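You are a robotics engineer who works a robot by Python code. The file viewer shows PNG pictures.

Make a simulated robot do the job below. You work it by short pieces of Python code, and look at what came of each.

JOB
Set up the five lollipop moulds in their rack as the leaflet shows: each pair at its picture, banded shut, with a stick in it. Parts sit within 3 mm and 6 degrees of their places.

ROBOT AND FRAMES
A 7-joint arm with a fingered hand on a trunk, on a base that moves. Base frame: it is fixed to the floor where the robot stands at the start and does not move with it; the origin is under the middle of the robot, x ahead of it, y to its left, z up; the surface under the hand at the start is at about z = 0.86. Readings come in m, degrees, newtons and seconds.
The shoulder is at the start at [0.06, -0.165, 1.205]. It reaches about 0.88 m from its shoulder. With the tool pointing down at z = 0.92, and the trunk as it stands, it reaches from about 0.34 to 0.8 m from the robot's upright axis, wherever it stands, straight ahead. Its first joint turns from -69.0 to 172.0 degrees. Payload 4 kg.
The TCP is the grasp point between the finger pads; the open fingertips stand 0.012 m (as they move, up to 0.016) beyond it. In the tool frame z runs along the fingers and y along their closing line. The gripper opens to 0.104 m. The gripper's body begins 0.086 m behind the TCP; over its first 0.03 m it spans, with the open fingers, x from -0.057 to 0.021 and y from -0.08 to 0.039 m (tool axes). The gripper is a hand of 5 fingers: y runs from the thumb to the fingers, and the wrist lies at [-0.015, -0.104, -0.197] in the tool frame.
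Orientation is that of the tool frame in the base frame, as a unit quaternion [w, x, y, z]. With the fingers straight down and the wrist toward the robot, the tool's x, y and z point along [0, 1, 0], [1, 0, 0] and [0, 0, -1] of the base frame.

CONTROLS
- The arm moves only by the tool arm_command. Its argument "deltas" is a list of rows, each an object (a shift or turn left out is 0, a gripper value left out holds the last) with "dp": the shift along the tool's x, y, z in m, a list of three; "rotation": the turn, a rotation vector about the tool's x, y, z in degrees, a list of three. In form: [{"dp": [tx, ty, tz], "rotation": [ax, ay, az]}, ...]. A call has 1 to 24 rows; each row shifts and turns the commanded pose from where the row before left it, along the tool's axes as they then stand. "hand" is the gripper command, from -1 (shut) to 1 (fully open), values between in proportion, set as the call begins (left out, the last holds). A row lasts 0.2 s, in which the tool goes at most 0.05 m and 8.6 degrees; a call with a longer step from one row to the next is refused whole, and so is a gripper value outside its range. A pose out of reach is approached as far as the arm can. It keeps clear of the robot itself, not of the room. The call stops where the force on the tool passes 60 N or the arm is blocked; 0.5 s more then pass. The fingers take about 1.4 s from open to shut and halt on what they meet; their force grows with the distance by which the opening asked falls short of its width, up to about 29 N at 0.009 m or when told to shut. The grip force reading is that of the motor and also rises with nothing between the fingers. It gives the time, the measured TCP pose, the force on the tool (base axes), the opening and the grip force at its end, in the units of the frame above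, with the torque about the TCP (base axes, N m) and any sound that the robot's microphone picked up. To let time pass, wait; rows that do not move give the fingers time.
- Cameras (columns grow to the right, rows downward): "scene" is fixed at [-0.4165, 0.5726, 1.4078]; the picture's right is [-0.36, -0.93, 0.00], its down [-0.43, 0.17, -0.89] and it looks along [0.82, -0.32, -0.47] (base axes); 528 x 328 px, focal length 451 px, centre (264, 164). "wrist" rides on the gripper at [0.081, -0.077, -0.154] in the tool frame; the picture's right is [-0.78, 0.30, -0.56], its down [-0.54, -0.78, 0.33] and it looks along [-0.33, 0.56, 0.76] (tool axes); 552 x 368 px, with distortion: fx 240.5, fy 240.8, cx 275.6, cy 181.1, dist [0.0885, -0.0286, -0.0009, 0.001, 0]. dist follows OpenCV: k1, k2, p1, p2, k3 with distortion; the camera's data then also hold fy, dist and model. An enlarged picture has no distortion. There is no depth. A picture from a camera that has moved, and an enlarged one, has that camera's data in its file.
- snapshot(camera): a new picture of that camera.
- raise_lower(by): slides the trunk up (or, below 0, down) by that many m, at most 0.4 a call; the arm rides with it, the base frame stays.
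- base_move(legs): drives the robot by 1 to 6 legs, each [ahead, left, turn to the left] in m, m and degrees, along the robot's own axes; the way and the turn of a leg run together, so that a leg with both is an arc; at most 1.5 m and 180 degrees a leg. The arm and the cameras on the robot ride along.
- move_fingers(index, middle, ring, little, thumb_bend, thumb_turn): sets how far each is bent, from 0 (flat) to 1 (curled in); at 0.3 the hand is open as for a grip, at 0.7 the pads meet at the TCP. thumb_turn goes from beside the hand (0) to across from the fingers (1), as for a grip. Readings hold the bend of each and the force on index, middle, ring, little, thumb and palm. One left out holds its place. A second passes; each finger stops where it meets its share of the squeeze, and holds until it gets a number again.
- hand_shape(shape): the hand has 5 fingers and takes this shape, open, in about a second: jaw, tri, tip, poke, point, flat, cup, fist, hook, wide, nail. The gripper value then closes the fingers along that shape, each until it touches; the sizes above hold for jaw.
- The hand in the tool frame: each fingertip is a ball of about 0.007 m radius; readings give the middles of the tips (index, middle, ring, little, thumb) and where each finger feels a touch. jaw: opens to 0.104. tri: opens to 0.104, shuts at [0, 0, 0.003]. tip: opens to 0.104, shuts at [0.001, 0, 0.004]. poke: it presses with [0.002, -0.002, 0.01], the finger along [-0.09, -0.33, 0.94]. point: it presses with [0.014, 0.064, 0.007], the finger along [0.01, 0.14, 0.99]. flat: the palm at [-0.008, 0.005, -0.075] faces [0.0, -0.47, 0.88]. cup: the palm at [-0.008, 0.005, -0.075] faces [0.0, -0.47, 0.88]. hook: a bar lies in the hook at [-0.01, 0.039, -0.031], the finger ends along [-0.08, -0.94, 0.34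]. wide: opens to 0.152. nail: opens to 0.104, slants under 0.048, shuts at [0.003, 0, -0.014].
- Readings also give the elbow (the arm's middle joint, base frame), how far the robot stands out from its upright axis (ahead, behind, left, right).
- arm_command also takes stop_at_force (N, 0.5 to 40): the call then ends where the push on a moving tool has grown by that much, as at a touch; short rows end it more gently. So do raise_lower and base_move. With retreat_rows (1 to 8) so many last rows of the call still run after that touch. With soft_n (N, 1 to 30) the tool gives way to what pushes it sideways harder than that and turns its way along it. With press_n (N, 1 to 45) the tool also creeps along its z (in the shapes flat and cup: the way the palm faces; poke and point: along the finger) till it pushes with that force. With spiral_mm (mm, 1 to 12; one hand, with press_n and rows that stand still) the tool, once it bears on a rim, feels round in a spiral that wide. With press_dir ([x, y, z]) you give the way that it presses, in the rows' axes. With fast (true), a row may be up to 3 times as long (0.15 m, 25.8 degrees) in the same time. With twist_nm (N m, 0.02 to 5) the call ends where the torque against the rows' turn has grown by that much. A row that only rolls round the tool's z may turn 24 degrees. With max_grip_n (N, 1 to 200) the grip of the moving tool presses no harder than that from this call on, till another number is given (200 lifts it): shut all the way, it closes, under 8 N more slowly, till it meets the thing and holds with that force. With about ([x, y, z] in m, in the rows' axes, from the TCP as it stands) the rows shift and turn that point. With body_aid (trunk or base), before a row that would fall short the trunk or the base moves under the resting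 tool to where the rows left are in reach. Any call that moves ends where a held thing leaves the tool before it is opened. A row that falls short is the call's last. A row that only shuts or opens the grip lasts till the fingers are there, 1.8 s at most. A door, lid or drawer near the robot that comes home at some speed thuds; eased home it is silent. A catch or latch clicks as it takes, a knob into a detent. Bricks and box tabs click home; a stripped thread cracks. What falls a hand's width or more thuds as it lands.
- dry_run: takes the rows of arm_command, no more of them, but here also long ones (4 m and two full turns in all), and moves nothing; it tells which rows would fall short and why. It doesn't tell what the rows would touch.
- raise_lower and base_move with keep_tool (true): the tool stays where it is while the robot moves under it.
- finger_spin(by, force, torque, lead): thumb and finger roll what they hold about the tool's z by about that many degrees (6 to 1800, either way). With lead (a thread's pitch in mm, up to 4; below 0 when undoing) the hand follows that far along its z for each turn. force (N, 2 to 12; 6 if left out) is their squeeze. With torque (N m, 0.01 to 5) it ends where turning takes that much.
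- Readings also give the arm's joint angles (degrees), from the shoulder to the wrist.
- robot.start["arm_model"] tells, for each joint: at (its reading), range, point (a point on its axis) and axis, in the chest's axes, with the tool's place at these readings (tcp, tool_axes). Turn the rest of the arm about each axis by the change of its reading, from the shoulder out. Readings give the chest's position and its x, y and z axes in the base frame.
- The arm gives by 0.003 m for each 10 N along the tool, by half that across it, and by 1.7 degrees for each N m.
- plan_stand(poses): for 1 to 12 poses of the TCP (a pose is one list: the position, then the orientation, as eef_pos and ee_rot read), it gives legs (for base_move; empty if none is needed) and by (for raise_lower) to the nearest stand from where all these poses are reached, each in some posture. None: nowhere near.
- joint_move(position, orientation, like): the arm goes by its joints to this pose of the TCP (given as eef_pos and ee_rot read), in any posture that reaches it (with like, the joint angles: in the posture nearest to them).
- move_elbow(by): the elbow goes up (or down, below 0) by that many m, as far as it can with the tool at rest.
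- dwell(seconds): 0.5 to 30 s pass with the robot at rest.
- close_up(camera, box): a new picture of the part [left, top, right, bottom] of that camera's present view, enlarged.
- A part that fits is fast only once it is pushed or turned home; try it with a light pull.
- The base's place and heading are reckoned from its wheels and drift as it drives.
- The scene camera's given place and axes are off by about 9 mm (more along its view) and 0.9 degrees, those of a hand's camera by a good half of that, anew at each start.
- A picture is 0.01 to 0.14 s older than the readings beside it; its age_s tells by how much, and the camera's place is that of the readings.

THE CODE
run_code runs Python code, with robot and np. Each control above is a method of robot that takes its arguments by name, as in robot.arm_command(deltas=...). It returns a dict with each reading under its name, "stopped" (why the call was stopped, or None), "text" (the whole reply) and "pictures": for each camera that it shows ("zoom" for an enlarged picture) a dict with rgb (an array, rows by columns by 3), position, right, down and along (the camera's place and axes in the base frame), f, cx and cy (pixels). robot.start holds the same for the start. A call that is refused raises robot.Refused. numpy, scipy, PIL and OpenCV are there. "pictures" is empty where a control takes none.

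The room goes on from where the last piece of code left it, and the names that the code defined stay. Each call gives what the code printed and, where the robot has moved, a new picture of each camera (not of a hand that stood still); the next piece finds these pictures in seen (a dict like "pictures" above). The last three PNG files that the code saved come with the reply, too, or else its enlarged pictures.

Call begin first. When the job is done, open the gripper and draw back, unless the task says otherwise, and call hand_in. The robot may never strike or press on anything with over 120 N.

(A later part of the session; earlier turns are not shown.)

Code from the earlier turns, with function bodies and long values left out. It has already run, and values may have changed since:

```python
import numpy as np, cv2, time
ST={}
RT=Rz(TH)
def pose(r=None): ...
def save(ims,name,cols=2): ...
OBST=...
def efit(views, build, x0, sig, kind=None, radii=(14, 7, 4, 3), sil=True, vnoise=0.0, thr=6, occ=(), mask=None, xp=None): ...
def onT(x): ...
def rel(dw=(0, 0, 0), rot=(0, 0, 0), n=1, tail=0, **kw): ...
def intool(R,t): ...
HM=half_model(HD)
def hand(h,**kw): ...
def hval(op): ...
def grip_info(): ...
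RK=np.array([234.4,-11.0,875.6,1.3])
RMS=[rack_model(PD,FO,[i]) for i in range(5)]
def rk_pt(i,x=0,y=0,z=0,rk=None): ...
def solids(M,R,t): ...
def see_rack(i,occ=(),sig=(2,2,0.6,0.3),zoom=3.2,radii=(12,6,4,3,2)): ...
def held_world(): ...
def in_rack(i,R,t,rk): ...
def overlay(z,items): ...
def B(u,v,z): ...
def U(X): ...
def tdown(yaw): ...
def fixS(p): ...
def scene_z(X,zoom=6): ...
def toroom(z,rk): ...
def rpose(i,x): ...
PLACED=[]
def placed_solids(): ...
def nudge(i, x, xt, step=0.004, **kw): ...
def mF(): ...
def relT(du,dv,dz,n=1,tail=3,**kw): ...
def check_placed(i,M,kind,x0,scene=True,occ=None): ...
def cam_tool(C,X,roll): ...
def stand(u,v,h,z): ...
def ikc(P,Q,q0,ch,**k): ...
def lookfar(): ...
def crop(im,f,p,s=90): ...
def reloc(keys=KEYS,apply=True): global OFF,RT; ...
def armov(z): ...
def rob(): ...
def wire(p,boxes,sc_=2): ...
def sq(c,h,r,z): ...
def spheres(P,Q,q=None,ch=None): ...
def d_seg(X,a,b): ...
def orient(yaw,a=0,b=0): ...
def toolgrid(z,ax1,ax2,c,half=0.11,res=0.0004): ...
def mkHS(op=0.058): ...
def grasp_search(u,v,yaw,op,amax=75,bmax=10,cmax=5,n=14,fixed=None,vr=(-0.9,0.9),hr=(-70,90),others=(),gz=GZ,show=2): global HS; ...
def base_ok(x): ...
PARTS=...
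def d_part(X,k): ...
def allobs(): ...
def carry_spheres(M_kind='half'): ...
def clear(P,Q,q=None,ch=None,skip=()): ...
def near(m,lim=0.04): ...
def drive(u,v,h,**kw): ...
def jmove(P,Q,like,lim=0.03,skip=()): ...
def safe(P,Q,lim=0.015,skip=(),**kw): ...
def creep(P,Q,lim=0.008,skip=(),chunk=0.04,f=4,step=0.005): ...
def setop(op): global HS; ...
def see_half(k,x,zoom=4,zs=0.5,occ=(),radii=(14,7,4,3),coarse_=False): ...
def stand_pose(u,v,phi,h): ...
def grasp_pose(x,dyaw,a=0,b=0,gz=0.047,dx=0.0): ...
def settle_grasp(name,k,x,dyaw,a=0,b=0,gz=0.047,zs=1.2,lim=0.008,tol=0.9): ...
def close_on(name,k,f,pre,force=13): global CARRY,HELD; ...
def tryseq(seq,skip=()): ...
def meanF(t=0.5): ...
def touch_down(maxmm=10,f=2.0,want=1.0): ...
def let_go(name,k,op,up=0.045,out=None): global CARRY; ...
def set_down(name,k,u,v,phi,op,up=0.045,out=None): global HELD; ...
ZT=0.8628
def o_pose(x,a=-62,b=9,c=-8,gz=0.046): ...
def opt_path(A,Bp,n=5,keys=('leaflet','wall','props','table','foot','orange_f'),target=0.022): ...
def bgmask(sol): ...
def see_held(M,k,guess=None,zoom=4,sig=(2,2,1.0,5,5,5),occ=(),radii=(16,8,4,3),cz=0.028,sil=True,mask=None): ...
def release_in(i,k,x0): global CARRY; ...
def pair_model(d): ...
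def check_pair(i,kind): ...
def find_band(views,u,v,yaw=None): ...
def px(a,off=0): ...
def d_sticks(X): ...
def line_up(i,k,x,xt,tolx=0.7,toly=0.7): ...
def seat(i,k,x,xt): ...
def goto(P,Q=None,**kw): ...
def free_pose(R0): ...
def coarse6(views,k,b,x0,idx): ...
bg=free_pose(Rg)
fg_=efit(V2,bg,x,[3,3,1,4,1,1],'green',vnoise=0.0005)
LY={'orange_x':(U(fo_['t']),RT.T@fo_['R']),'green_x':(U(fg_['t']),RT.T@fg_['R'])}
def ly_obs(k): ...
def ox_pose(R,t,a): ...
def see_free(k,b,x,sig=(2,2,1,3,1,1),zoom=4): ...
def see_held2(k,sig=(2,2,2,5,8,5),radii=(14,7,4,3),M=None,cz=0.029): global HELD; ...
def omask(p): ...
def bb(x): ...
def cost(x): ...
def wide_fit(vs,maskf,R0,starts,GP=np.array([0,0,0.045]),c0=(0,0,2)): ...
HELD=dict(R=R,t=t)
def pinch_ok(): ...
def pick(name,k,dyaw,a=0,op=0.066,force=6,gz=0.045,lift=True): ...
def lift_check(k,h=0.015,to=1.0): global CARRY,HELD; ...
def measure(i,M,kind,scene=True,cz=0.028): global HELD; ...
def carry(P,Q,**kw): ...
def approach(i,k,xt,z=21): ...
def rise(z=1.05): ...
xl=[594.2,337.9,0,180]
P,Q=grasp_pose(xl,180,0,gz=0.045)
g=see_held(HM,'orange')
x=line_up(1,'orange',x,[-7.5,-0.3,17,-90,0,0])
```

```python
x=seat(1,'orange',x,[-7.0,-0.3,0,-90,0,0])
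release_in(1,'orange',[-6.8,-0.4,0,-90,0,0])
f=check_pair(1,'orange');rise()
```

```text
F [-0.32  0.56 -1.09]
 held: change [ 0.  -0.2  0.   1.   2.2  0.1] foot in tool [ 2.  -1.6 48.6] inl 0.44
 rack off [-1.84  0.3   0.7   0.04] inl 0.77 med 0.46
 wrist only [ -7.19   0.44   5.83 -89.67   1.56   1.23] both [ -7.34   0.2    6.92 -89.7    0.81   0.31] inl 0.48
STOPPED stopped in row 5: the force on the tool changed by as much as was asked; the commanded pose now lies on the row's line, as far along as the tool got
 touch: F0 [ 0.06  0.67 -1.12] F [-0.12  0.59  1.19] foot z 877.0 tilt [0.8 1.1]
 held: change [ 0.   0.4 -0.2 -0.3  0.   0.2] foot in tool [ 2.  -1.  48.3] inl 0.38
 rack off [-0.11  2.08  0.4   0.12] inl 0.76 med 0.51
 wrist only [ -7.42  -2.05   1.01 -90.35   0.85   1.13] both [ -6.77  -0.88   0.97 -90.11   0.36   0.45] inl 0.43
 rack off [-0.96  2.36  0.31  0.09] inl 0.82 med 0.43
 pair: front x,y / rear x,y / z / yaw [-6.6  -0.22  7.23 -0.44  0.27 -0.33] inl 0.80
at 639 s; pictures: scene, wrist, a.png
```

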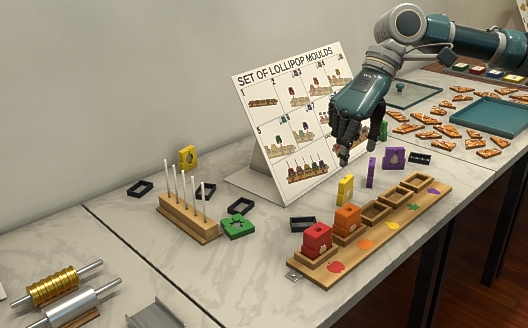

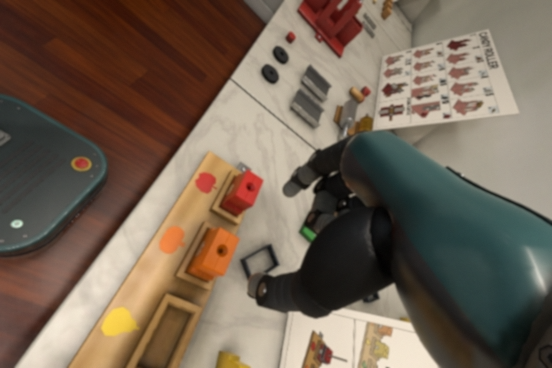

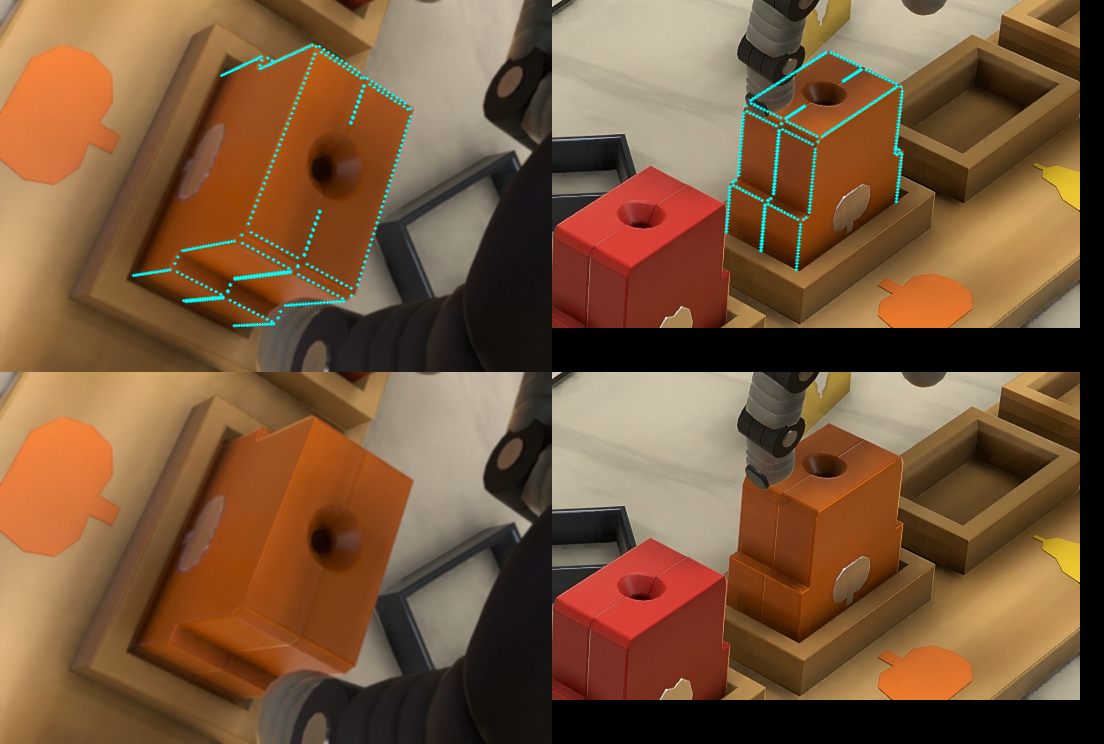

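```python
def measure(i,M,kind,scene=True,cz=0.028):
    global HELD
    ro=solids(RMS[i],*onT(RK));same=[s for M_,j,x,k in PLACED if j==i and k==kind for s in solids(M_,*rpose(j,x))]
    mk=bgmask(same) if same else None
    g=see_held(M,kind,cz=cz,occ=ro+placed_solids(),mask=mk,sig=(0.3,0.3,0.3,0.6,1.5,1),radii=(6,4,3))
    if g['inl']<0.25: save(g['ims'],'b.png');raise RuntimeError('held part not where it was')
    if g['inl']>0.72: HELD=dict(R=g['Rt'],t=g['tt'])
    k=see_rack(i,solids(M,*held_world())+placed_solids())
    pos,yaw,tilt=in_rack(i,*held_world(),k['rk']);x=np.r_[pos,yaw,tilt];ims=g['ims']+k['ims']
    if scene:
        zs=scene_z(rk_pt(i,0,0,pos[2]+22))
        f=efit([toroom(g['z'],k['rk']),zs],lambda x:(M,*rpose(i,x)),x,[1,1,1,0.7,0.5,0.5],kind,radii=(4,3,2),vnoise=0.0002,occ=ro+placed_solids(),mask=mk)
        print(' wrist only',x.round(2),'both',f['x'].round(2),'inl %.2f'%f['inl']);x=f['x'];ims=f['ims']+k['ims']
    else: print(' wrist only',x.round(2))
    return x,ims
_ob=OBST;OBST={k:_ob[k] for k in('leaflet','wall','props','sticks')}
for dy,op in [(0,0.06),(180,0.06),(90,0.03),(-90,0.03)]:
    print((104+dy+180)%360-180,op);grasp_search(0.6855,0.1366,104+dy,op,n=12,amax=50,bmax=3,cmax=3,vr=(-0.1,0.45),hr=(-60,60),gz=0.047)
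OBST=_ob;HS=mkHS(0.064)
```

```text
104 0.06
   [ 0.08 -0.04 28.19  1.4 ] [-23.  -3.   3.] [  80.   33. -135.   71. -152.  -13. -154.] {'leaflet': 0.034, 'wall': 0.016, 'props': 0.015, 'table': 0.033}
   [ 0.01  0.14 59.98  1.4 ] [-23.  -3.   3.] [  45.   85. -112.   66.   32.   41.   11.] {'leaflet': 0.027, 'wall': 0.016, 'props': 0.015, 'table': 0.033}
-76 0.06
   [-0.17  0.45 19.6   1.29] [29. -3. -3.] [  66.   32.  -70.   14. -150.   48.  -65.] {'wall': 0.03, 'sticks': 0.036, 'table': 0.034}
   [-0.01 -0.04 57.81  1.38] [29. -3. -3.] [ 33.  -2.  42.  61. -70. -75. 121.] {'leaflet': 0.048, 'wall': 0.03, 'sticks': 0.037, 'table': 0.034}
-166 0.03
   [ 0.    0.15 60.    1.33] [50.  3.  3.] [  61.   40. -135.   14.  -65.  103.   30.] {'wall': -0.053, 'sticks': 0.04, 'table': 0.031}
   [ 0.04  0.1  59.99  1.31] [50.  3.  3.] [  74.   44. -135.   38.  113. -103. -133.] {'wall': -0.053, 'sticks': 0.04, 'table': 0.031}
14 0.03
   [-0.16  0.45 24.62  1.32] [-25.  -3.   3.] [ 65.  46. -96.  20.  96. -20. -22.] {'leaflet': 0.019, 'wall': 0.009, 'sticks': 0.011, 'table': 0.034}
   [-0.2   0.28 44.23  1.35] [-25.  -3.   3.] [  70.   55. -133.   30.   87.  -14.   29.] {'leaflet': 0.017, 'wall': 0.009, 'sticks': 0.011, 'table': 0.034}
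at 639 s; pictures: none, as the robot has not moved
```

```python
xy=np.array([685.5,136.6,0,104]);P,Q=grasp_pose(xy,180,29,gz=0.045)
for st in [(-0.08,0.4,0,1.28),(-0.08,0.45,0,1.28),(-0.1,0.42,20,1.28),(-0.08,0.35,0,1.28),(-0.08,0.45,0,1.2),(-0.12,0.42,30,1.28)]:
    ch=stand(*st);s=''
    for dz in(0,0.16):
        q,ok=ikc(P+[0,0,dz],Q,[75,30,-80,50,20,-70,110],ch);s+=' %s %s %s'%(ok,q.round(0),near(clear(P+[0,0,dz],Q,q,ch,skip=('yellow_f',)),0.04))
    print(st,base_ok(np.array(st[:3])).min().round(3),s)
```

```text
(-0.08, 0.4, 0, 1.28) 0.041  True [ 64.  28. -75.  55.  24. -67. 127.] {'wall': 0.028, 'table': 0.036} True [ 75.  34. -71.  68.  31. -83. 118.] {'wall': 0.028}
(-0.08, 0.45, 0, 1.28) 0.041  True [ 63.  32. -75.  53.  25. -62. 123.] {'wall': 0.028, 'table': 0.036} True [ 75.  38. -71.  66.  32. -78. 114.] {'wall': 0.028}
(-0.1, 0.42, 20, 1.28) 0.023  True [ 57.  57. -73.  65.  30. -64. 132.] {'leaflet': 0.039, 'wall': 0.028, 'table': 0.036} True [ 70.  64. -68.  76.  36. -80. 120.] {'wall': 0.028}
(-0.08, 0.35, 0, 1.28) 0.041  True [ 64.  23. -76.  55.  22. -71. 129.] {'leaflet': 0.033, 'wall': 0.028, 'table': 0.036} True [ 75.  29. -71.  68.  29. -86. 121.] {'wall': 0.028}
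(-0.08, 0.45, 0, 1.2) 0.041  True [ 69.  36. -73.  62.  29. -71. 119.] {'wall': 0.028, 'table': 0.036} True [ 82.  38. -69.  66.  35. -84. 109.] {'wall': 0.028}
(-0.12, 0.42, 30, 1.28) 0.021  True [ 52.  68. -72.  64.  35. -60. 134.] {'wall': 0.028, 'table': 0.036} True [ 67.  76. -68.  76.  40. -76. 121.] {'wall': 0.028}
at 639 s; pictures: none, as the robot has not moved
```

```python
safe(B(0.25,-0.02,1.12),tdown(70))
drive(-0.09,0.43,rob()[2])
safe(B(0.28,0.0,1.12),tdown(60));reloc();print(rob())
setop(0.064)
P,Q=grasp_pose(xy,180,29,gz=0.045)
seq=[(B(0.42,0.24,1.13),tdown(10)),(B(0.6,0.2,1.13),orient(-45,20)),(P+RT@[-0.015,0.01,0.15],Q),(P+[0,0,0.037],Q)]
tryseq(seq)
for p_,q_ in seq[:3]: safe(p_,q_,lim=0.02,verbose=True)
creep(*seq[3],lim=0.01,chunk=0.04)
f=see_half('yellow',xy,zs=1.0,coarse_=True);save(f['ims'],'a.png')
```

```text
base at [-0.091  0.425  0.037]
reloc n=3 shift [-0.2  2.2 -0. ] turn 0.17
[-0.0894  0.4237 -0.1333]
[0.42 0.24 1.13] True [ 61.  58. -45. 121.  61. -87.  41.] {}
[0.6  0.2  1.13] True [ 66.  38. -46.  88.  34. -90.  80.] {}
[0.669 0.146 1.06 ] True [ 64.  29. -48.  66.  15. -85. 107.] {}
[0.684 0.136 0.947] True [ 59.  24. -51.  52.  11. -70. 111.] {'wall': 0.028, 'yellow_f': 0.018}
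at [0.4188 0.2395 1.132 ] err mm [-1.2 -0.5  2. ] deg 0.33 F [0.6, 0.4, 0.7] q [62.8, 59.9, -47.4, 122.3, 61.6, -85.9, 42.5]
at [0.6012 0.2    1.132 ] err mm [1.2 0.  2. ] deg 0.44 F [0.6, 0.6, 0.6] q [66.5, 39.9, -47.7, 88.8, 35.7, -89.8, 81.6]
at [0.67   0.1448 1.0585] err mm [ 0.9 -1.4 -1.9] deg 0.16 F [0.4, -0.7, -0.2] q [63.9, 30.4, -49.8, 68.2, 16.3, -85.3, 108.2]
 crept to [0.6838 0.1368 0.9485] q [58.2, 26.1, -52.3, 54.7, 11.9, -70.6, 112.8] {'wall': 0.028, 'yellow_f': 0.019}
 seen [682.3 134.4 864.4 103.5] inl 0.45
at 658 s; pictures: scene, wrist, a.png
```

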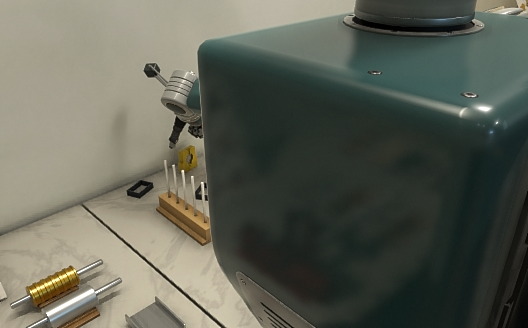

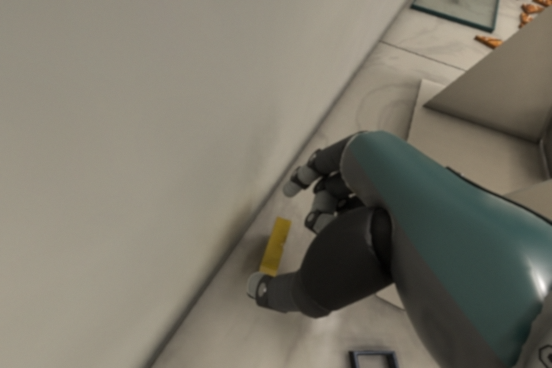

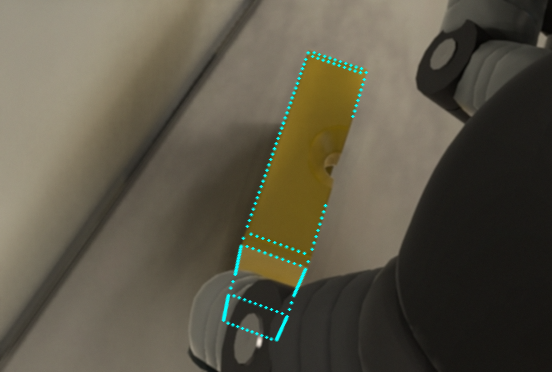

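```python
x=f['x'].copy();x[2]=ZT*1000+0.5
P,Q=grasp_pose(x,180,29,gz=0.045);creep(P,Q,skip=('yellow_f',),chunk=0.02,f=3)
for it in range(3):
    f=see_half('yellow',x,zs=0.7,radii=(10,6,4,3));x=f['x'].copy();P2,Q2=grasp_pose(x,180,29,gz=0.045);e=pose()[1].T@(P2-pose()[0])*1000;print(' err tool mm',e.round(1))
    if np.linalg.norm(e*[1,0.7,0.6])<0.9 or it==2: break
    goto(P2,Q2,stop_at_force=3)
save(f['ims'],'b.png')
assert np.linalg.norm(e)<2 and f['inl']>0.4
g=close_on('yellow_f','yellow',f,0.053,6);pinch_ok()
```

```text
crept to [0.6816 0.1344 0.9117] q [56.1, 24.3, -52.4, 50.4, 9.8, -66.4, 114.8] {}
 seen [683.  134.3 863.5 103.5] inl 0.52
 err tool mm [-0.4  0.4  0.4]
 open 0.0425 grip 6.2 ff [5.5, 0.1, 0.0, 0.0, 5.6, 0.0] tips [[0.0, 27.5, 4.0], [-9.3, -4.3, -52.1], [-0.5, -29.7, 4.1]] F [-0.5, 0.2, -0.8]
 touch [[-0.0001, 0.0233, 0.004], None, None, None, [0.0, -0.0226, 0.0032]]
 held: change [ 0.4 -0.4 -1.4  1.9 -1.8  1. ] foot in tool [-23.3  -1.9  40.6] inl 0.42
at 664 s; pictures: scene, wrist, b.png, a.png
```

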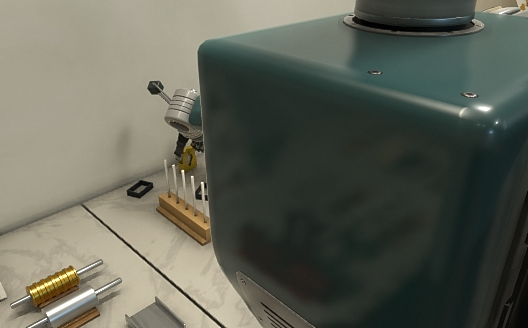

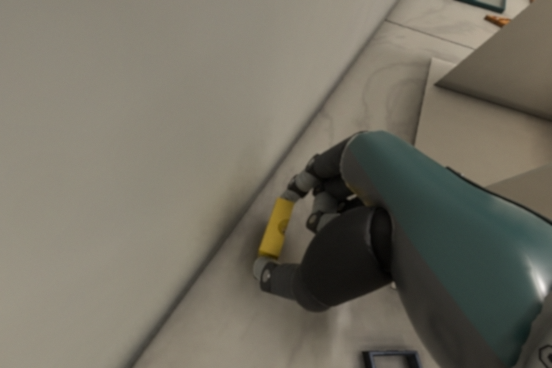

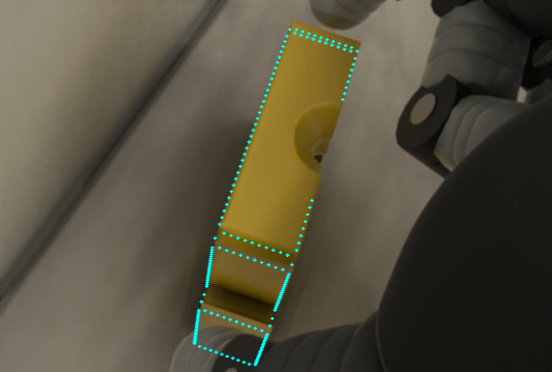

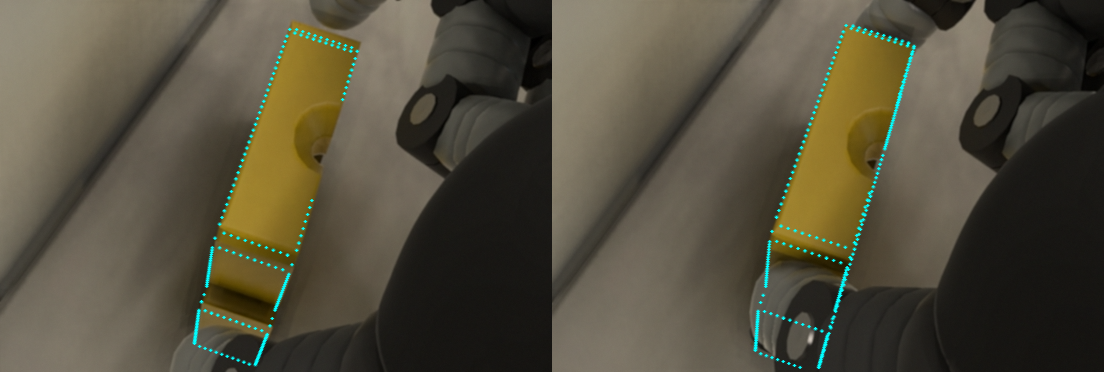

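```python
R0,t0=intool(f['R'],f['t']);HELD=dict(R=R0,t=t0);CARRY=carry_spheres()
rel(RT@[-0.002,0,0.02],n=5,stop_at_force=3);grip_info();pinch_ok()
P,Q=pose()
carry(P+RT@[-0.02,0.025,0.14],Q,lim=0.015)
carry(*stand_pose(0.55,0.25,125,0.17),lim=0.015)
drive(-0.3,0.33,rob()[2]);print(U(ST['eef_pos']));pinch_ok()
carry(*stand_pose(0.29,0.305,125,0.1))
g=see_held2('yellow',sig=(3,3,3,3,5,3))
```

```text
open 0.0419 grip 6.4 ff [5.1, 0.1, 0.0, 0.0, 5.1, 0.0] tips [[0.0, 27.5, 4.0], [-8.5, -1.8, -58.8], [-0.5, -29.7, 4.1]] F [-0.5, -0.5, -0.2]
base at [-0.302  0.332 -0.033]
[0.338  0.1545 1.0811]
 held2: change [-1.7 -1.1  2.   0.6 -2.1  0.3] foot in tool [-25.5  -1.3  43.7] inl 0.57
at 675 s; pictures: scene, wrist, a.png
```

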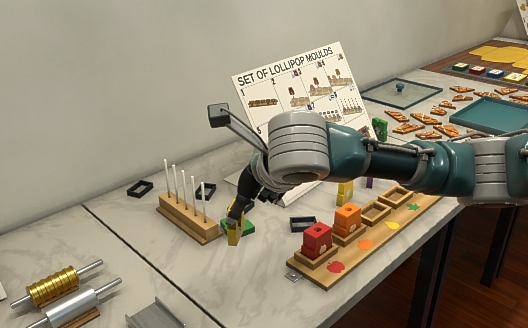

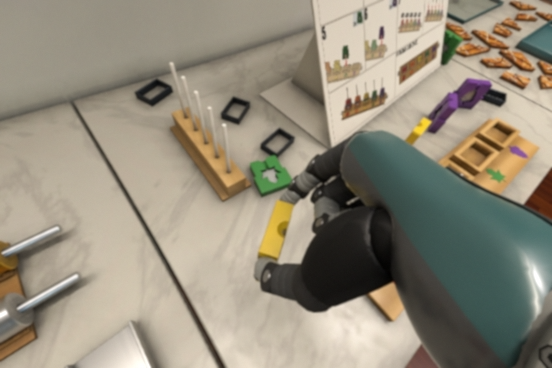

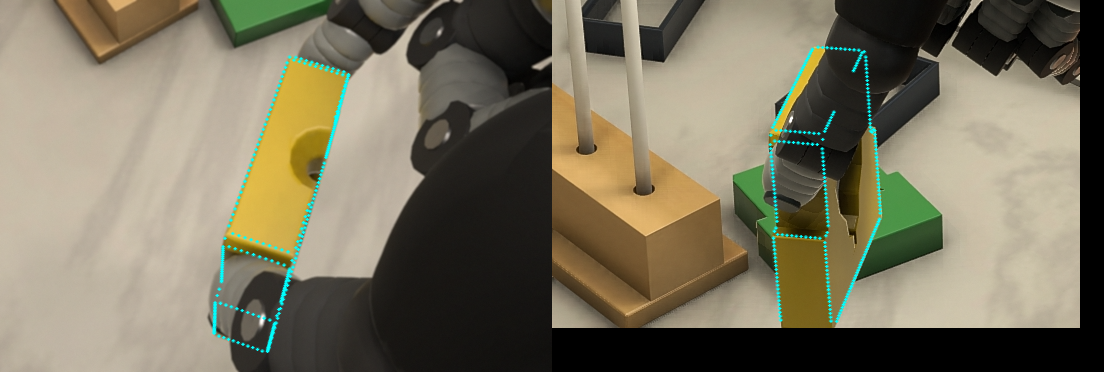

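```python
safe(*stand_pose(0.28,0.305,125,0.012),step=0.012,skip=('~table',),lim=0.008)
g=see_held2('yellow',sig=(1.5,1.5,1.5,2,3,2),radii=(10,5,3))
goto(*stand_pose(0.28,0.305,125,0.006));F=touch_down(12,f=1.8,want=0.6)
g=see_held2('yellow',sig=(1,1,1,2,3,2),radii=(8,4,3));tl=np.degrees((RT.T@g['R'])[:2,2]);print(tl)
assert F[2]>0.5 and np.abs(tl).max()<4
f=let_go('yellow_s','yellow',0.066)
rise(1.03)
safe(B(0.26,0.2,1.06),tdown(20));safe(B(0.26,-0.02,1.1),tdown(75))
drive(-0.22,0.22,rob()[2]);safe(B(0.27,-0.05,1.1),tdown(70));reloc();print(rob())
```

```text
held2: change [ 0.7  0.4 -0.4  0.3 -0.5  0.3] foot in tool [-25.1  -1.2  43.1] inl 0.64
STOPPED stopped in row 7: the force on the tool changed by as much as was asked; the commanded pose now lies on the row's line, as far along as the tool got
 touch: F0 [-0.1   0.21 -0.72] F [-0.13  0.63  0.97] foot z 864.1 tilt [ 0.1 -0.1]
 held2: change [ 0.2  0.1 -0.3  0.7  0.3 -0.8] foot in tool [-24.8  -1.2  43. ] inl 0.63
[-0.0152 -0.3482]
 seen [280.4 306.4 862.1 125.6] inl 0.56
base at [-0.219  0.22   0.267]
reloc n=4 shift [1.4 1.3 0. ] turn -0.09
[-0.2205  0.218   0.3556]
at 695 s; pictures: scene, wrist, a.png
```

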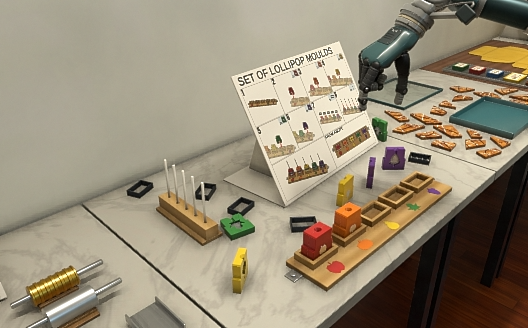

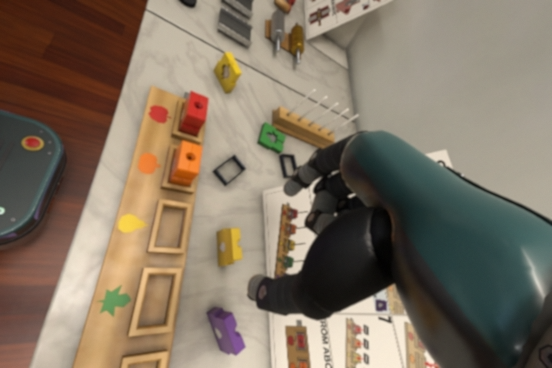

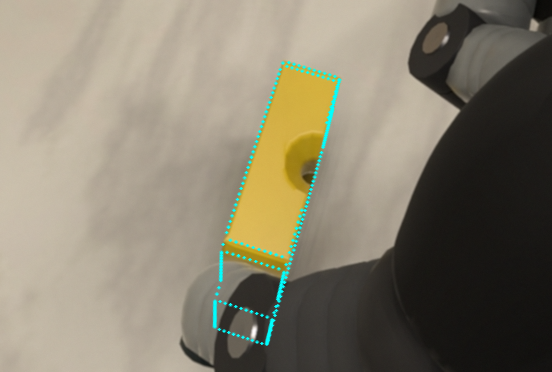

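```python
safe(B(0.26,0.22,1.06),tdown(110))
g=pick('yellow_s','yellow',0,lift=False);g=lift_check('yellow',0.015,1.01)
carry(B(0.27,0.1,1.015),tdown(100))
x=approach(2,'yellow',6.7)
x=line_up(2,'yellow',x,[6.7,-0.2,17,90,0,0])
```

```text
seen [280.4 306.7 864.9 125.5] inl 0.99
 crept to [0.2818 0.3069 0.9113] q [59.8, 13.1, -69.5, 69.0, 93.7, -81.4, -77.9] {}
 seen [280.7 306.4 862.7 125.6] inl 0.99
 err tool mm [1.2 0.2 0.6]
 seen [281.6 305.1 864.1 125.6] inl 0.99
 err tool mm [-0.3 -0.7  0.1]
 open 0.0411 grip 5.8 ff [5.5, 0.0, 0.0, 0.1, 5.3, 0.0] tips [[-0.3, 26.9, 4.0], [-7.7, -3.9, -51.7], [-0.2, -28.7, 2.7]] F [-0.6, 0.7, -0.2]
 touch [[-0.0002, 0.0224, 0.0041], None, None, None, [0.0001, -0.0242, 0.0032]]
 held: change [ 0.3 -0.1 -0.6  0.1 -0.  -0.2] foot in tool [ 0.1 -0.7 47.6] inl 0.83
 held: change [-0.1  0.   0.3  0.4  0.2  0.5] foot in tool [ 0.3 -1.  47.9] inl 0.84
 open 0.0407 grip 5.9 ff [5.3, 0.0, 0.0, 0.1, 5.3, 0.0] tips [[-0.3, 26.9, 4.0], [-8.7, -3.1, -59.2], [-0.2, -28.7, 2.7]] F [0.3, -0.5, -1.2]
 held: change [-0.1  0.   0.1 -0.2 -0.2 -0.4] foot in tool [ 0.  -0.8 48. ] inl 0.81
 rack off [-0.14  0.69 -0.89  0.04] inl 0.90 med 0.26
 wrist only [ 6.42  1.41 20.86 89.85 -0.1  -0.35] both [ 6.55  1.49 20.63 90.06 -0.1  -0.5 ] inl 0.81
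 held: change [-0.   0.   0.1 -0.1 -0.2 -0.1] foot in tool [-0.2 -0.7 48.1] inl 0.79
 rack off [-1.17  0.05 -0.95  0.03] inl 0.92 med 0.27
 wrist only [ 7.91 -0.87 18.28 89.94 -0.46  0.46] both [ 7.99 -0.82 18.07 90.09 -0.46  0.35] inl 0.81
 held: change [-0.   0.   0.1  0.   0.1  0. ] foot in tool [-0.1 -0.7 48.1] inl 0.80
 rack off [-0.51 -1.1  -0.26  0.05] inl 0.92 med 0.29
 wrist only [ 6.4   0.01 17.02 89.88  0.19  0.12] both [ 6.5   0.1  16.73 90.04  0.21  0.06] inl 0.80
at 717 s; pictures: scene, wrist, a.png
```

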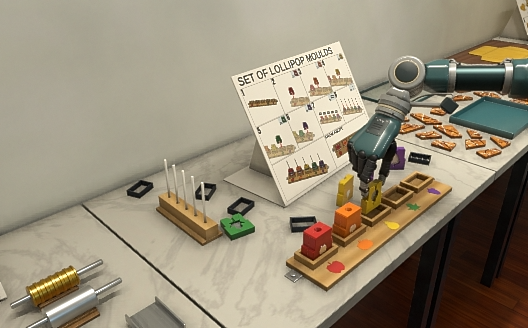

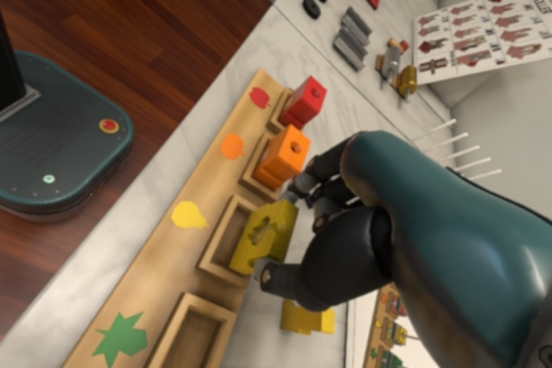

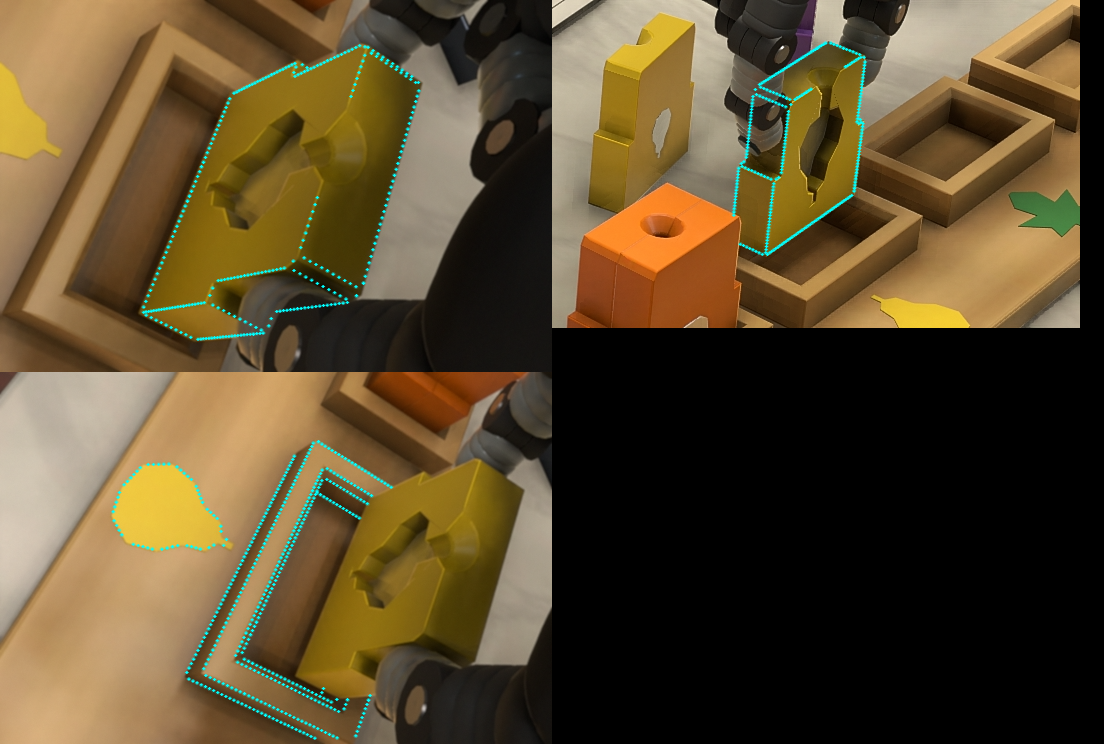

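```python
def finish_first(i,k,x):
    x=seat(i,k,x,[7.2,-0.2,0,90,0,0]);release_in(i,k,x)
    PLACED.pop();f=check_placed(i,HM,k,x);PLACED.append((HM,i,f['x'].copy(),k));save(f['ims'],'b.png');rise(1.02);return f
f=finish_first(2,'yellow',x)
PARTS['yellow_n']=(0.3198,-0.031)
g=pick('yellow_n','yellow',180,op=0.062,lift=False);g=lift_check('yellow',0.015,1.01)
x=approach(2,'yellow',-13)
x=line_up(2,'yellow',x,[-7.5,-0.3,17,-90,0,0])
```

```text
F [ 0.4   0.34 -0.89]
 held: change [-0.  0.  0.  0. -0. -0.] foot in tool [-0.1 -0.7 48.2] inl 0.80
 rack off [-1.11 -0.96  0.    0.04] inl 0.91 med 0.26
 wrist only [ 6.85 -0.31  7.34 89.9   0.18  0.16] both [ 6.91 -0.24  7.17 90.01  0.16  0.05] inl 0.79
STOPPED stopped in row 4: the force on the tool changed by as much as was asked; the commanded pose now lies on the row's line, as far along as the tool got
 touch: F0 [-0.39 -0.06 -0.78] F [-0.16 -0.04  1.14] foot z 874.0 tilt [0.2 0.2]
 held: change [-0.1  0.2 -0.3  0.2  0.  -0.1] foot in tool [-0.2 -0.6 47.9] inl 0.71
 rack off [-0.73 -1.72 -1.2   0.04] inl 0.93 med 0.31
 wrist only [ 7.14 -0.03 -0.35 89.91  0.18  0.16] both [ 7.2   0.08  0.11 90.14  0.08  0.07] inl 0.74
 rack off [-0.1  -0.85  0.03  0.17] inl 0.91 med 0.27
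 placed [ 7.32 -0.09  0.06 90.19  0.02  0.01] inl 0.98
 seen [319.1 -30.2 863.2 -78.8] inl 0.99
 crept to [ 0.3176 -0.0302  0.9106] q [52.1, 47.6, -55.1, 68.5, 102.0, -84.8, -90.4] {'purple_s': 0.028}
 seen [319.  -31.1 863.  -78.9] inl 0.91
 err tool mm [-1.2 -1.2 -0.4]
 seen [319.6 -31.  863.2 -79.3] inl 0.96
 err tool mm [ 0.2 -0.1 -0.4]
 open 0.0403 grip 6.1 ff [6.1, 0.0, 0.0, 0.0, 6.2, 0.0] tips [[0.6, 25.7, 3.5], [-9.9, -4.0, -52.3], [0.0, -28.5, 3.4]] F [-0.2, -0.1, 0.2]
 touch [[-0.0001, 0.0221, 0.004], None, None, None, [0.0, -0.0244, 0.003]]
 held: change [ 0.1 -0.5  0.3  0.1  0.2 -0.5] foot in tool [ 0.5 -0.8 47.8] inl 0.82
 held: change [-0.1 -0.1  0.2 -0.8 -0.4 -0.2] foot in tool [ 0.1 -0.2 48.1] inl 0.78
 open 0.0397 grip 6.0 ff [6.2, 0.1, 0.0, 0.0, 6.2, 0.1] tips [[0.6, 25.7, 3.5], [-9.4, -1.9, -58.2], [0.0, -28.5, 3.4]] F [-0.2, -0.8, -0.2]
 held: change [ 0.   0.  -0.1  0.5 -0.   0.2] foot in tool [ 0.1 -0.6 48. ] inl 0.59
 rack off [ 0.06 -0.52 -1.4   0.15] inl 0.83 med 0.58
 wrist only [-11.66  -0.2   21.43 -90.3   -0.05   0.22] both [-11.45  -0.26  21.   -90.48  -0.11   0.54] inl 0.60
 held: change [ 0.   0.  -0.1  0.4 -0.   0.2] foot in tool [ 0.1 -0.5 48. ] inl 0.57
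 rack off [-0.12  0.75 -1.08  0.05] inl 0.87 med 0.29
 wrist only [ -8.35  -0.16  17.1  -89.74   0.42  -0.35] both [ -8.33  -0.44  17.11 -89.94   0.31  -0.  ] inl 0.60
 held: change [ 0.   0.  -0.   0.4  0.   0.2] foot in tool [ 0.1 -0.5 48. ] inl 0.56
 rack off [ 0.75  0.6  -1.1   0.25] inl 0.89 med 0.39
 wrist only [ -7.97  -0.27  17.52 -89.82  -0.25  -0.2 ] both [ -7.66  -0.18  16.98 -90.02  -0.02   0.37] inl 0.60
at 746 s; pictures: scene, wrist, b.png, a.png
```

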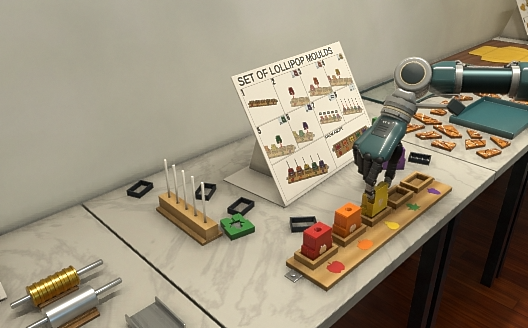

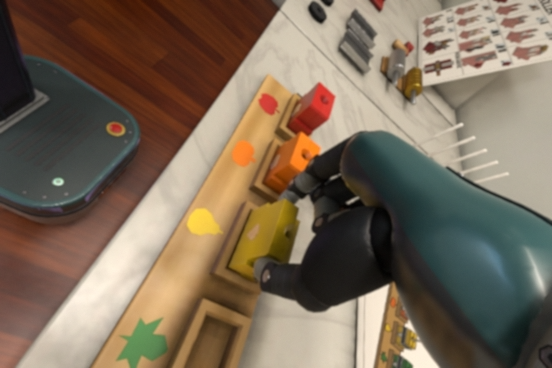

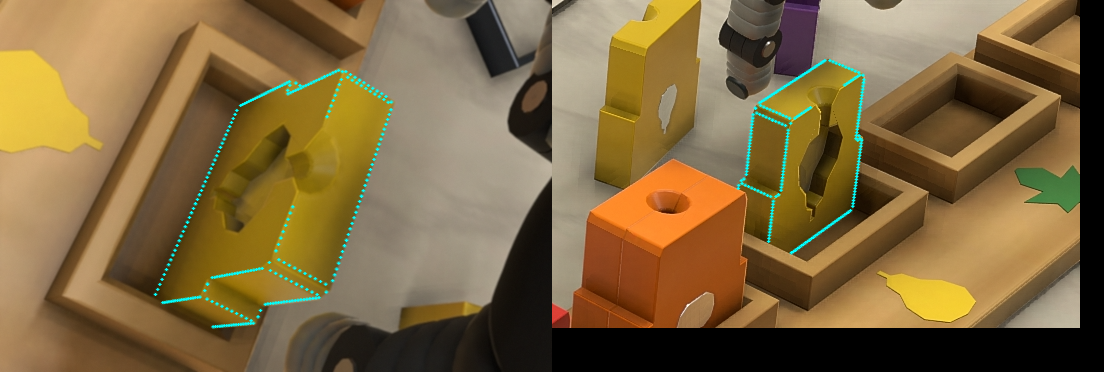

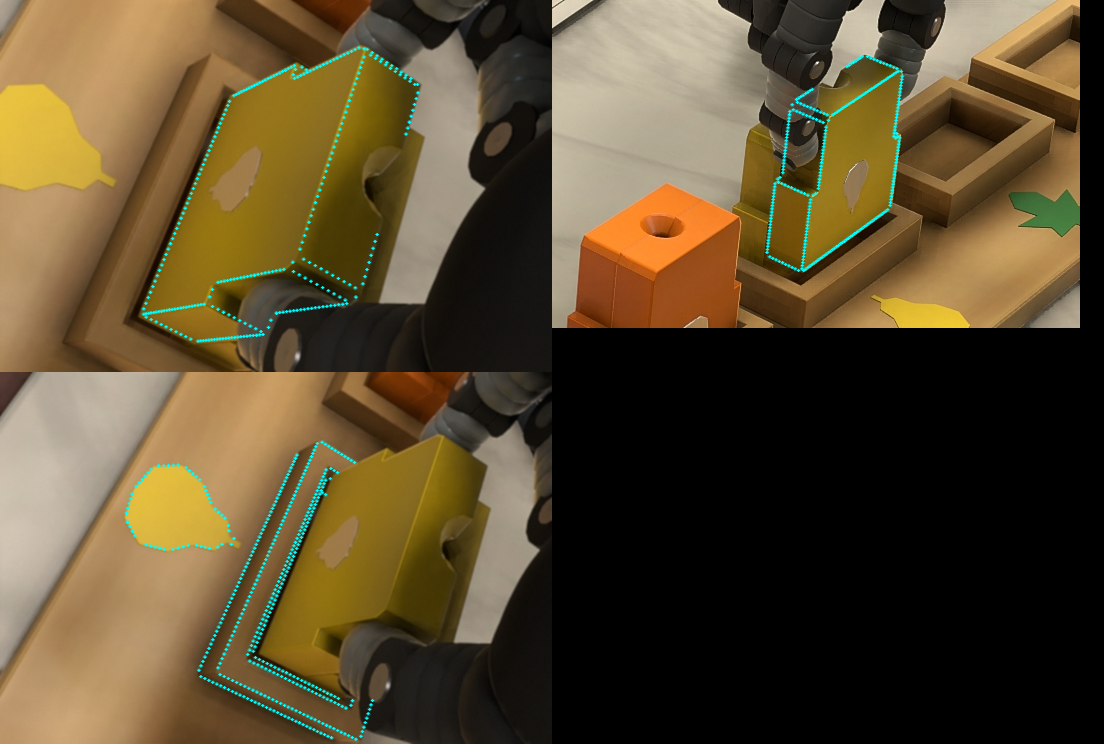

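```python
def finish_second(i,k,x):
    x=seat(i,k,x,[-6.9,-0.2,0,-90,0,0]);release_in(i,k,[-6.8,-0.3,0,-90,0,0])
    f=check_pair(i,k);rise(1.03);return f
f=finish_second(2,'yellow',x)
safe(B(0.26,-0.02,1.1),tdown(75))
drive(-0.2,0.36,rob()[2]);safe(B(0.27,-0.03,1.1),tdown(70));reloc();print(rob())
HS=mkHS(0.07)
def gl_pose(R,t,h=0.009):
    yaw=np.degrees(np.arctan2(*((RT.T@R)[:,2])[[1,0]]));Q=tdown(yaw);C=t+R@[0,0,0.029];return np.r_[C[:2],C[2]-0.007+h+0.003],Q
Rg_,tg_=RT@LY['green_x'][1],B(*LY['green_x'][0]);P,Q=gl_pose(Rg_,tg_)
tryseq([(B(0.33,0.2,1.06),tdown(10)),(P+[0,0,0.14],Q),(P,Q),(P+[0,0,0.02],Q),(B(0.31,0.25,0.9),Q),(B(0.3,0.31,0.91),tdown(80)),(B(0.3,0.31,0.91),tdown(175)),(B(0.3,0.31,0.875),tdown(175))],skip=('green_x','table'))
```

```text
F [-0.24 -0.35 -0.95]
 held: change [-0.   0.2 -0.1 -0.1 -0.3  0.5] foot in tool [-0.2  0.  48. ] inl 0.44
 rack off [-0.41 -0.54 -0.3  -0.07] inl 0.84 med 0.32
 wrist only [ -6.98   0.23   7.62 -89.73   0.1   -0.75] both [ -6.84   0.43   7.48 -90.29   0.07  -0.5 ] inl 0.47
STOPPED stopped in row 5: the force on the tool changed by as much as was asked; the commanded pose now lies on the row's line, as far along as the tool got
 touch: F0 [-0.27 -0.04 -0.65] F [-0.66 -0.52  1.36] foot z 875.0 tilt [-0.2 -0.5]
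 held: change [ 0.2  0.4 -0.1 -0.   0.3 -0.1] foot in tool [ 0.5  0.2 47.9] inl 0.30
 rack off [-0.7  -0.64 -0.71 -0.06] inl 0.83 med 0.49
 wrist only [ -6.45   0.08   0.13 -89.74  -0.19  -0.45] both [ -6.47   0.37   0.37 -89.63  -0.08  -0.18] inl 0.36
 rack off [-1.2   0.11  0.08 -0.01] inl 0.84 med 0.38
 pair: front x,y / rear x,y / z / yaw [-6.7   0.4   7.68 -0.16  0.29  0.68] inl 0.72
base at [-0.2    0.364  0.156]
reloc n=4 shift [ 2.7  0.9 -0. ] turn 0.18
[-0.2013  0.3641 -0.0213]
[0.33 0.2  1.06] True [ 55.  55. -52. 119.  51. -79.  44.] {}
[0.406 0.211 1.016] True [ 57.  41. -57. 102.  35. -86.  60.] {}
[0.406 0.211 0.876] True [ 46.  38. -62.  92.  24. -70.  64.] {'b2': 0.006}
[0.406 0.211 0.896] True [ 47.  39. -62.  94.  25. -72.  63.] {'b2': 0.006}
[0.31 0.25 0.9 ] True [ 41.  42. -64. 114.  19. -84.  74.] {'sticks': 0.015, 'b2': 0.012}
[0.3  0.31 0.91] True [ 58.  44. -76.  96.  89. -53. -38.] {'rack': 0.029}
[0.3  0.31 0.91] True [  70.   18.  -85.   63.  101. -104. -129.] {}
[0.3   0.31  0.875] True [  67.   16.  -86.   58.   99. -102. -132.] {}
at 763 s; pictures: scene, wrist, a.png
```

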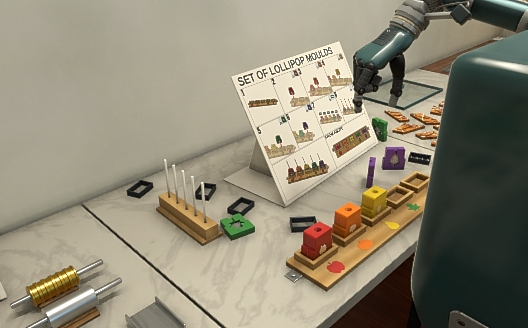

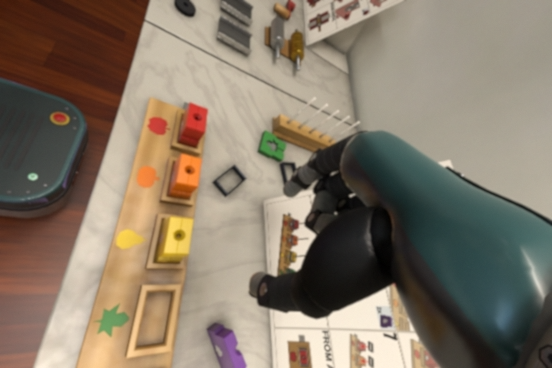

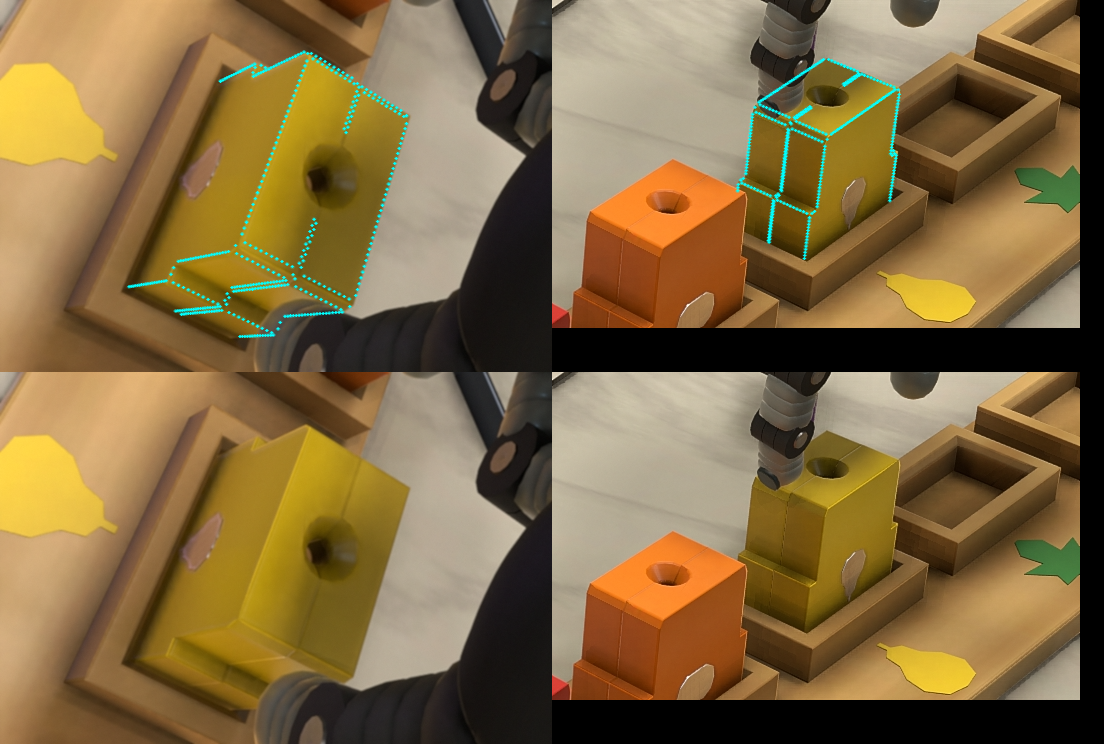

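```python
setop(0.072)
def gl_pose(R,t,h=0.0092):
    yaw=np.degrees(np.arctan2(*((RT.T@R)[:,2])[[1,0]]));Q=tdown(yaw);C=t+R@[0,0,0.029]+Q[:,0]*0.011;return np.r_[C[:2],C[2]-0.007+h+0.003],Q
P,Q=gl_pose(Rg_,tg_)
safe(B(0.33,0.2,1.06),tdown(10));safe(P+[0,0,0.14],Q);safe(P+[0,0,0.03],Q,step=0.015,lim=0.006)
f=see_free('green',bg,fg_['x'],sig=(3,3,0.8,3,0.3,0.3));P,Q=gl_pose(f['R'],f['t'])
creep(P,Q,skip=('green_x','table','b2'),lim=0.005,f=2.5)
f=see_free('green',bg,f['x'],sig=(2,2,0.8,3,0.3,0.3));P,Q=gl_pose(f['R'],f['t']);print(pose()[1].T@(P-pose()[0])*1000);grip_info();print(ST.get('touch'))
save(f['ims']+[scene_z(P)],'a.png')
```

```text
seen [404.5 210.8 870.3 -11.7   0.4   0.3] inl 0.78
 crept to [0.4064 0.2242 0.8751] q [46.0, 37.1, -62.7, 92.5, 23.2, -70.8, 64.9] {'sticks': 0.018}
 seen [406.9 212.4 869.7 -11.6   0.4   0.4] inl 0.43
[-0.5312  2.9003  0.2428]
 open 0.0735 grip 0.0 ff [0.1, 0.0, 0.0, 0.0, 0.1, 0.0] tips [[0.2, 43.2, 4.5], [-9.5, -4.5, -47.7], [0.1, -43.6, 3.4]] F [0.4, -0.9, -0.4]
None
at 770 s; pictures: scene, wrist, a.png
```

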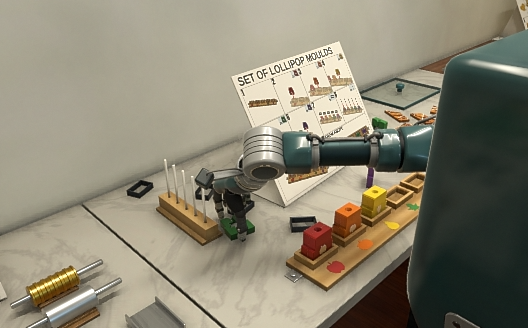

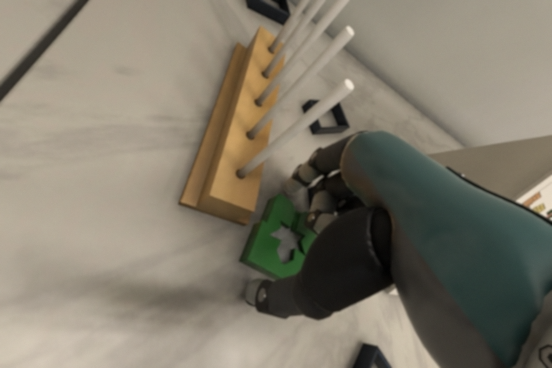

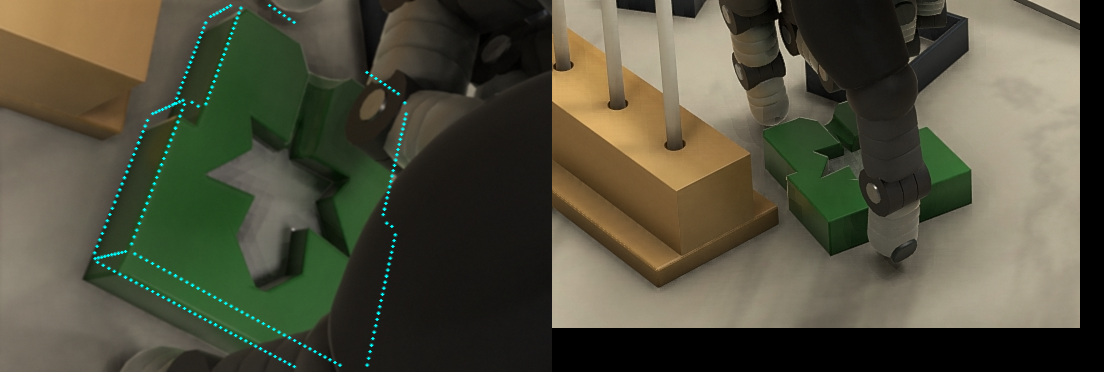

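```python
f=efit([f['z']],bg,[403,211.5,869.8,-11.6,0.4,0.3],[2,2,0.8,3,0.3,0.3],None,radii=(10,6,4,3),sil=False);print(f['x'],f['inl'])
print(pose()[1].T@(gl_pose(f['R'],f['t'])[0]-pose()[0])*1000)
R0,t0=intool(f['R'],f['t']);HELD=dict(R=R0,t=t0)
hand(hval(0.064));hand(-1,max_grip_n=6);grip_info();print(ST['touch']);pinch_ok()
del OBST['green_x']
rel([0,0,0.004],n=3);grip_info()
P,Q=pose();goto(B(0.34,0.235,P[2]),Q,step=0.006,stop_at_force=3);grip_info();pinch_ok()
g=see_held2('green',sig=(2,2,2,3,8,3))
```

```text
[403.3422 213.1005 869.5342 -11.5262   0.6893   0.5636] 0.6527777777777778
[-0.5196 -0.7884  0.3643]
 open 0.0532 grip 6.5 ff [6.0, 0.0, 0.0, 0.1, 5.7, 0.1] tips [[0.3, 33.3, 4.9], [-8.9, -3.5, -51.9], [-0.2, -35.7, 2.8]] F [0.8, 0.9, 0.3]
[[0.0005, 0.0291, 0.0045], None, None, None, [0.0001, -0.0293, 0.0034]]
 open 0.0527 grip 6.4 ff [5.7, 0.1, 0.1, 0.1, 5.6, 0.0] tips [[0.3, 33.3, 4.9], [-9.0, -2.1, -58.6], [-0.2, -35.7, 2.8]] F [-0.3, 0.0, -0.9]
 open 0.0527 grip 6.1 ff [5.7, 0.0, 0.1, 0.0, 5.7, 0.0] tips [[0.3, 33.3, 4.9], [-9.0, -2.1, -58.6], [-0.2, -35.7, 2.8]] F [-0.1, 0.8, -0.5]
 held2: change [ 0.1  1.6 -0.7 -0.1  6.   0.6] foot in tool [-10.5 -28.3   5.7] inl 0.63
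at 777 s; pictures: scene, wrist, a.png
```

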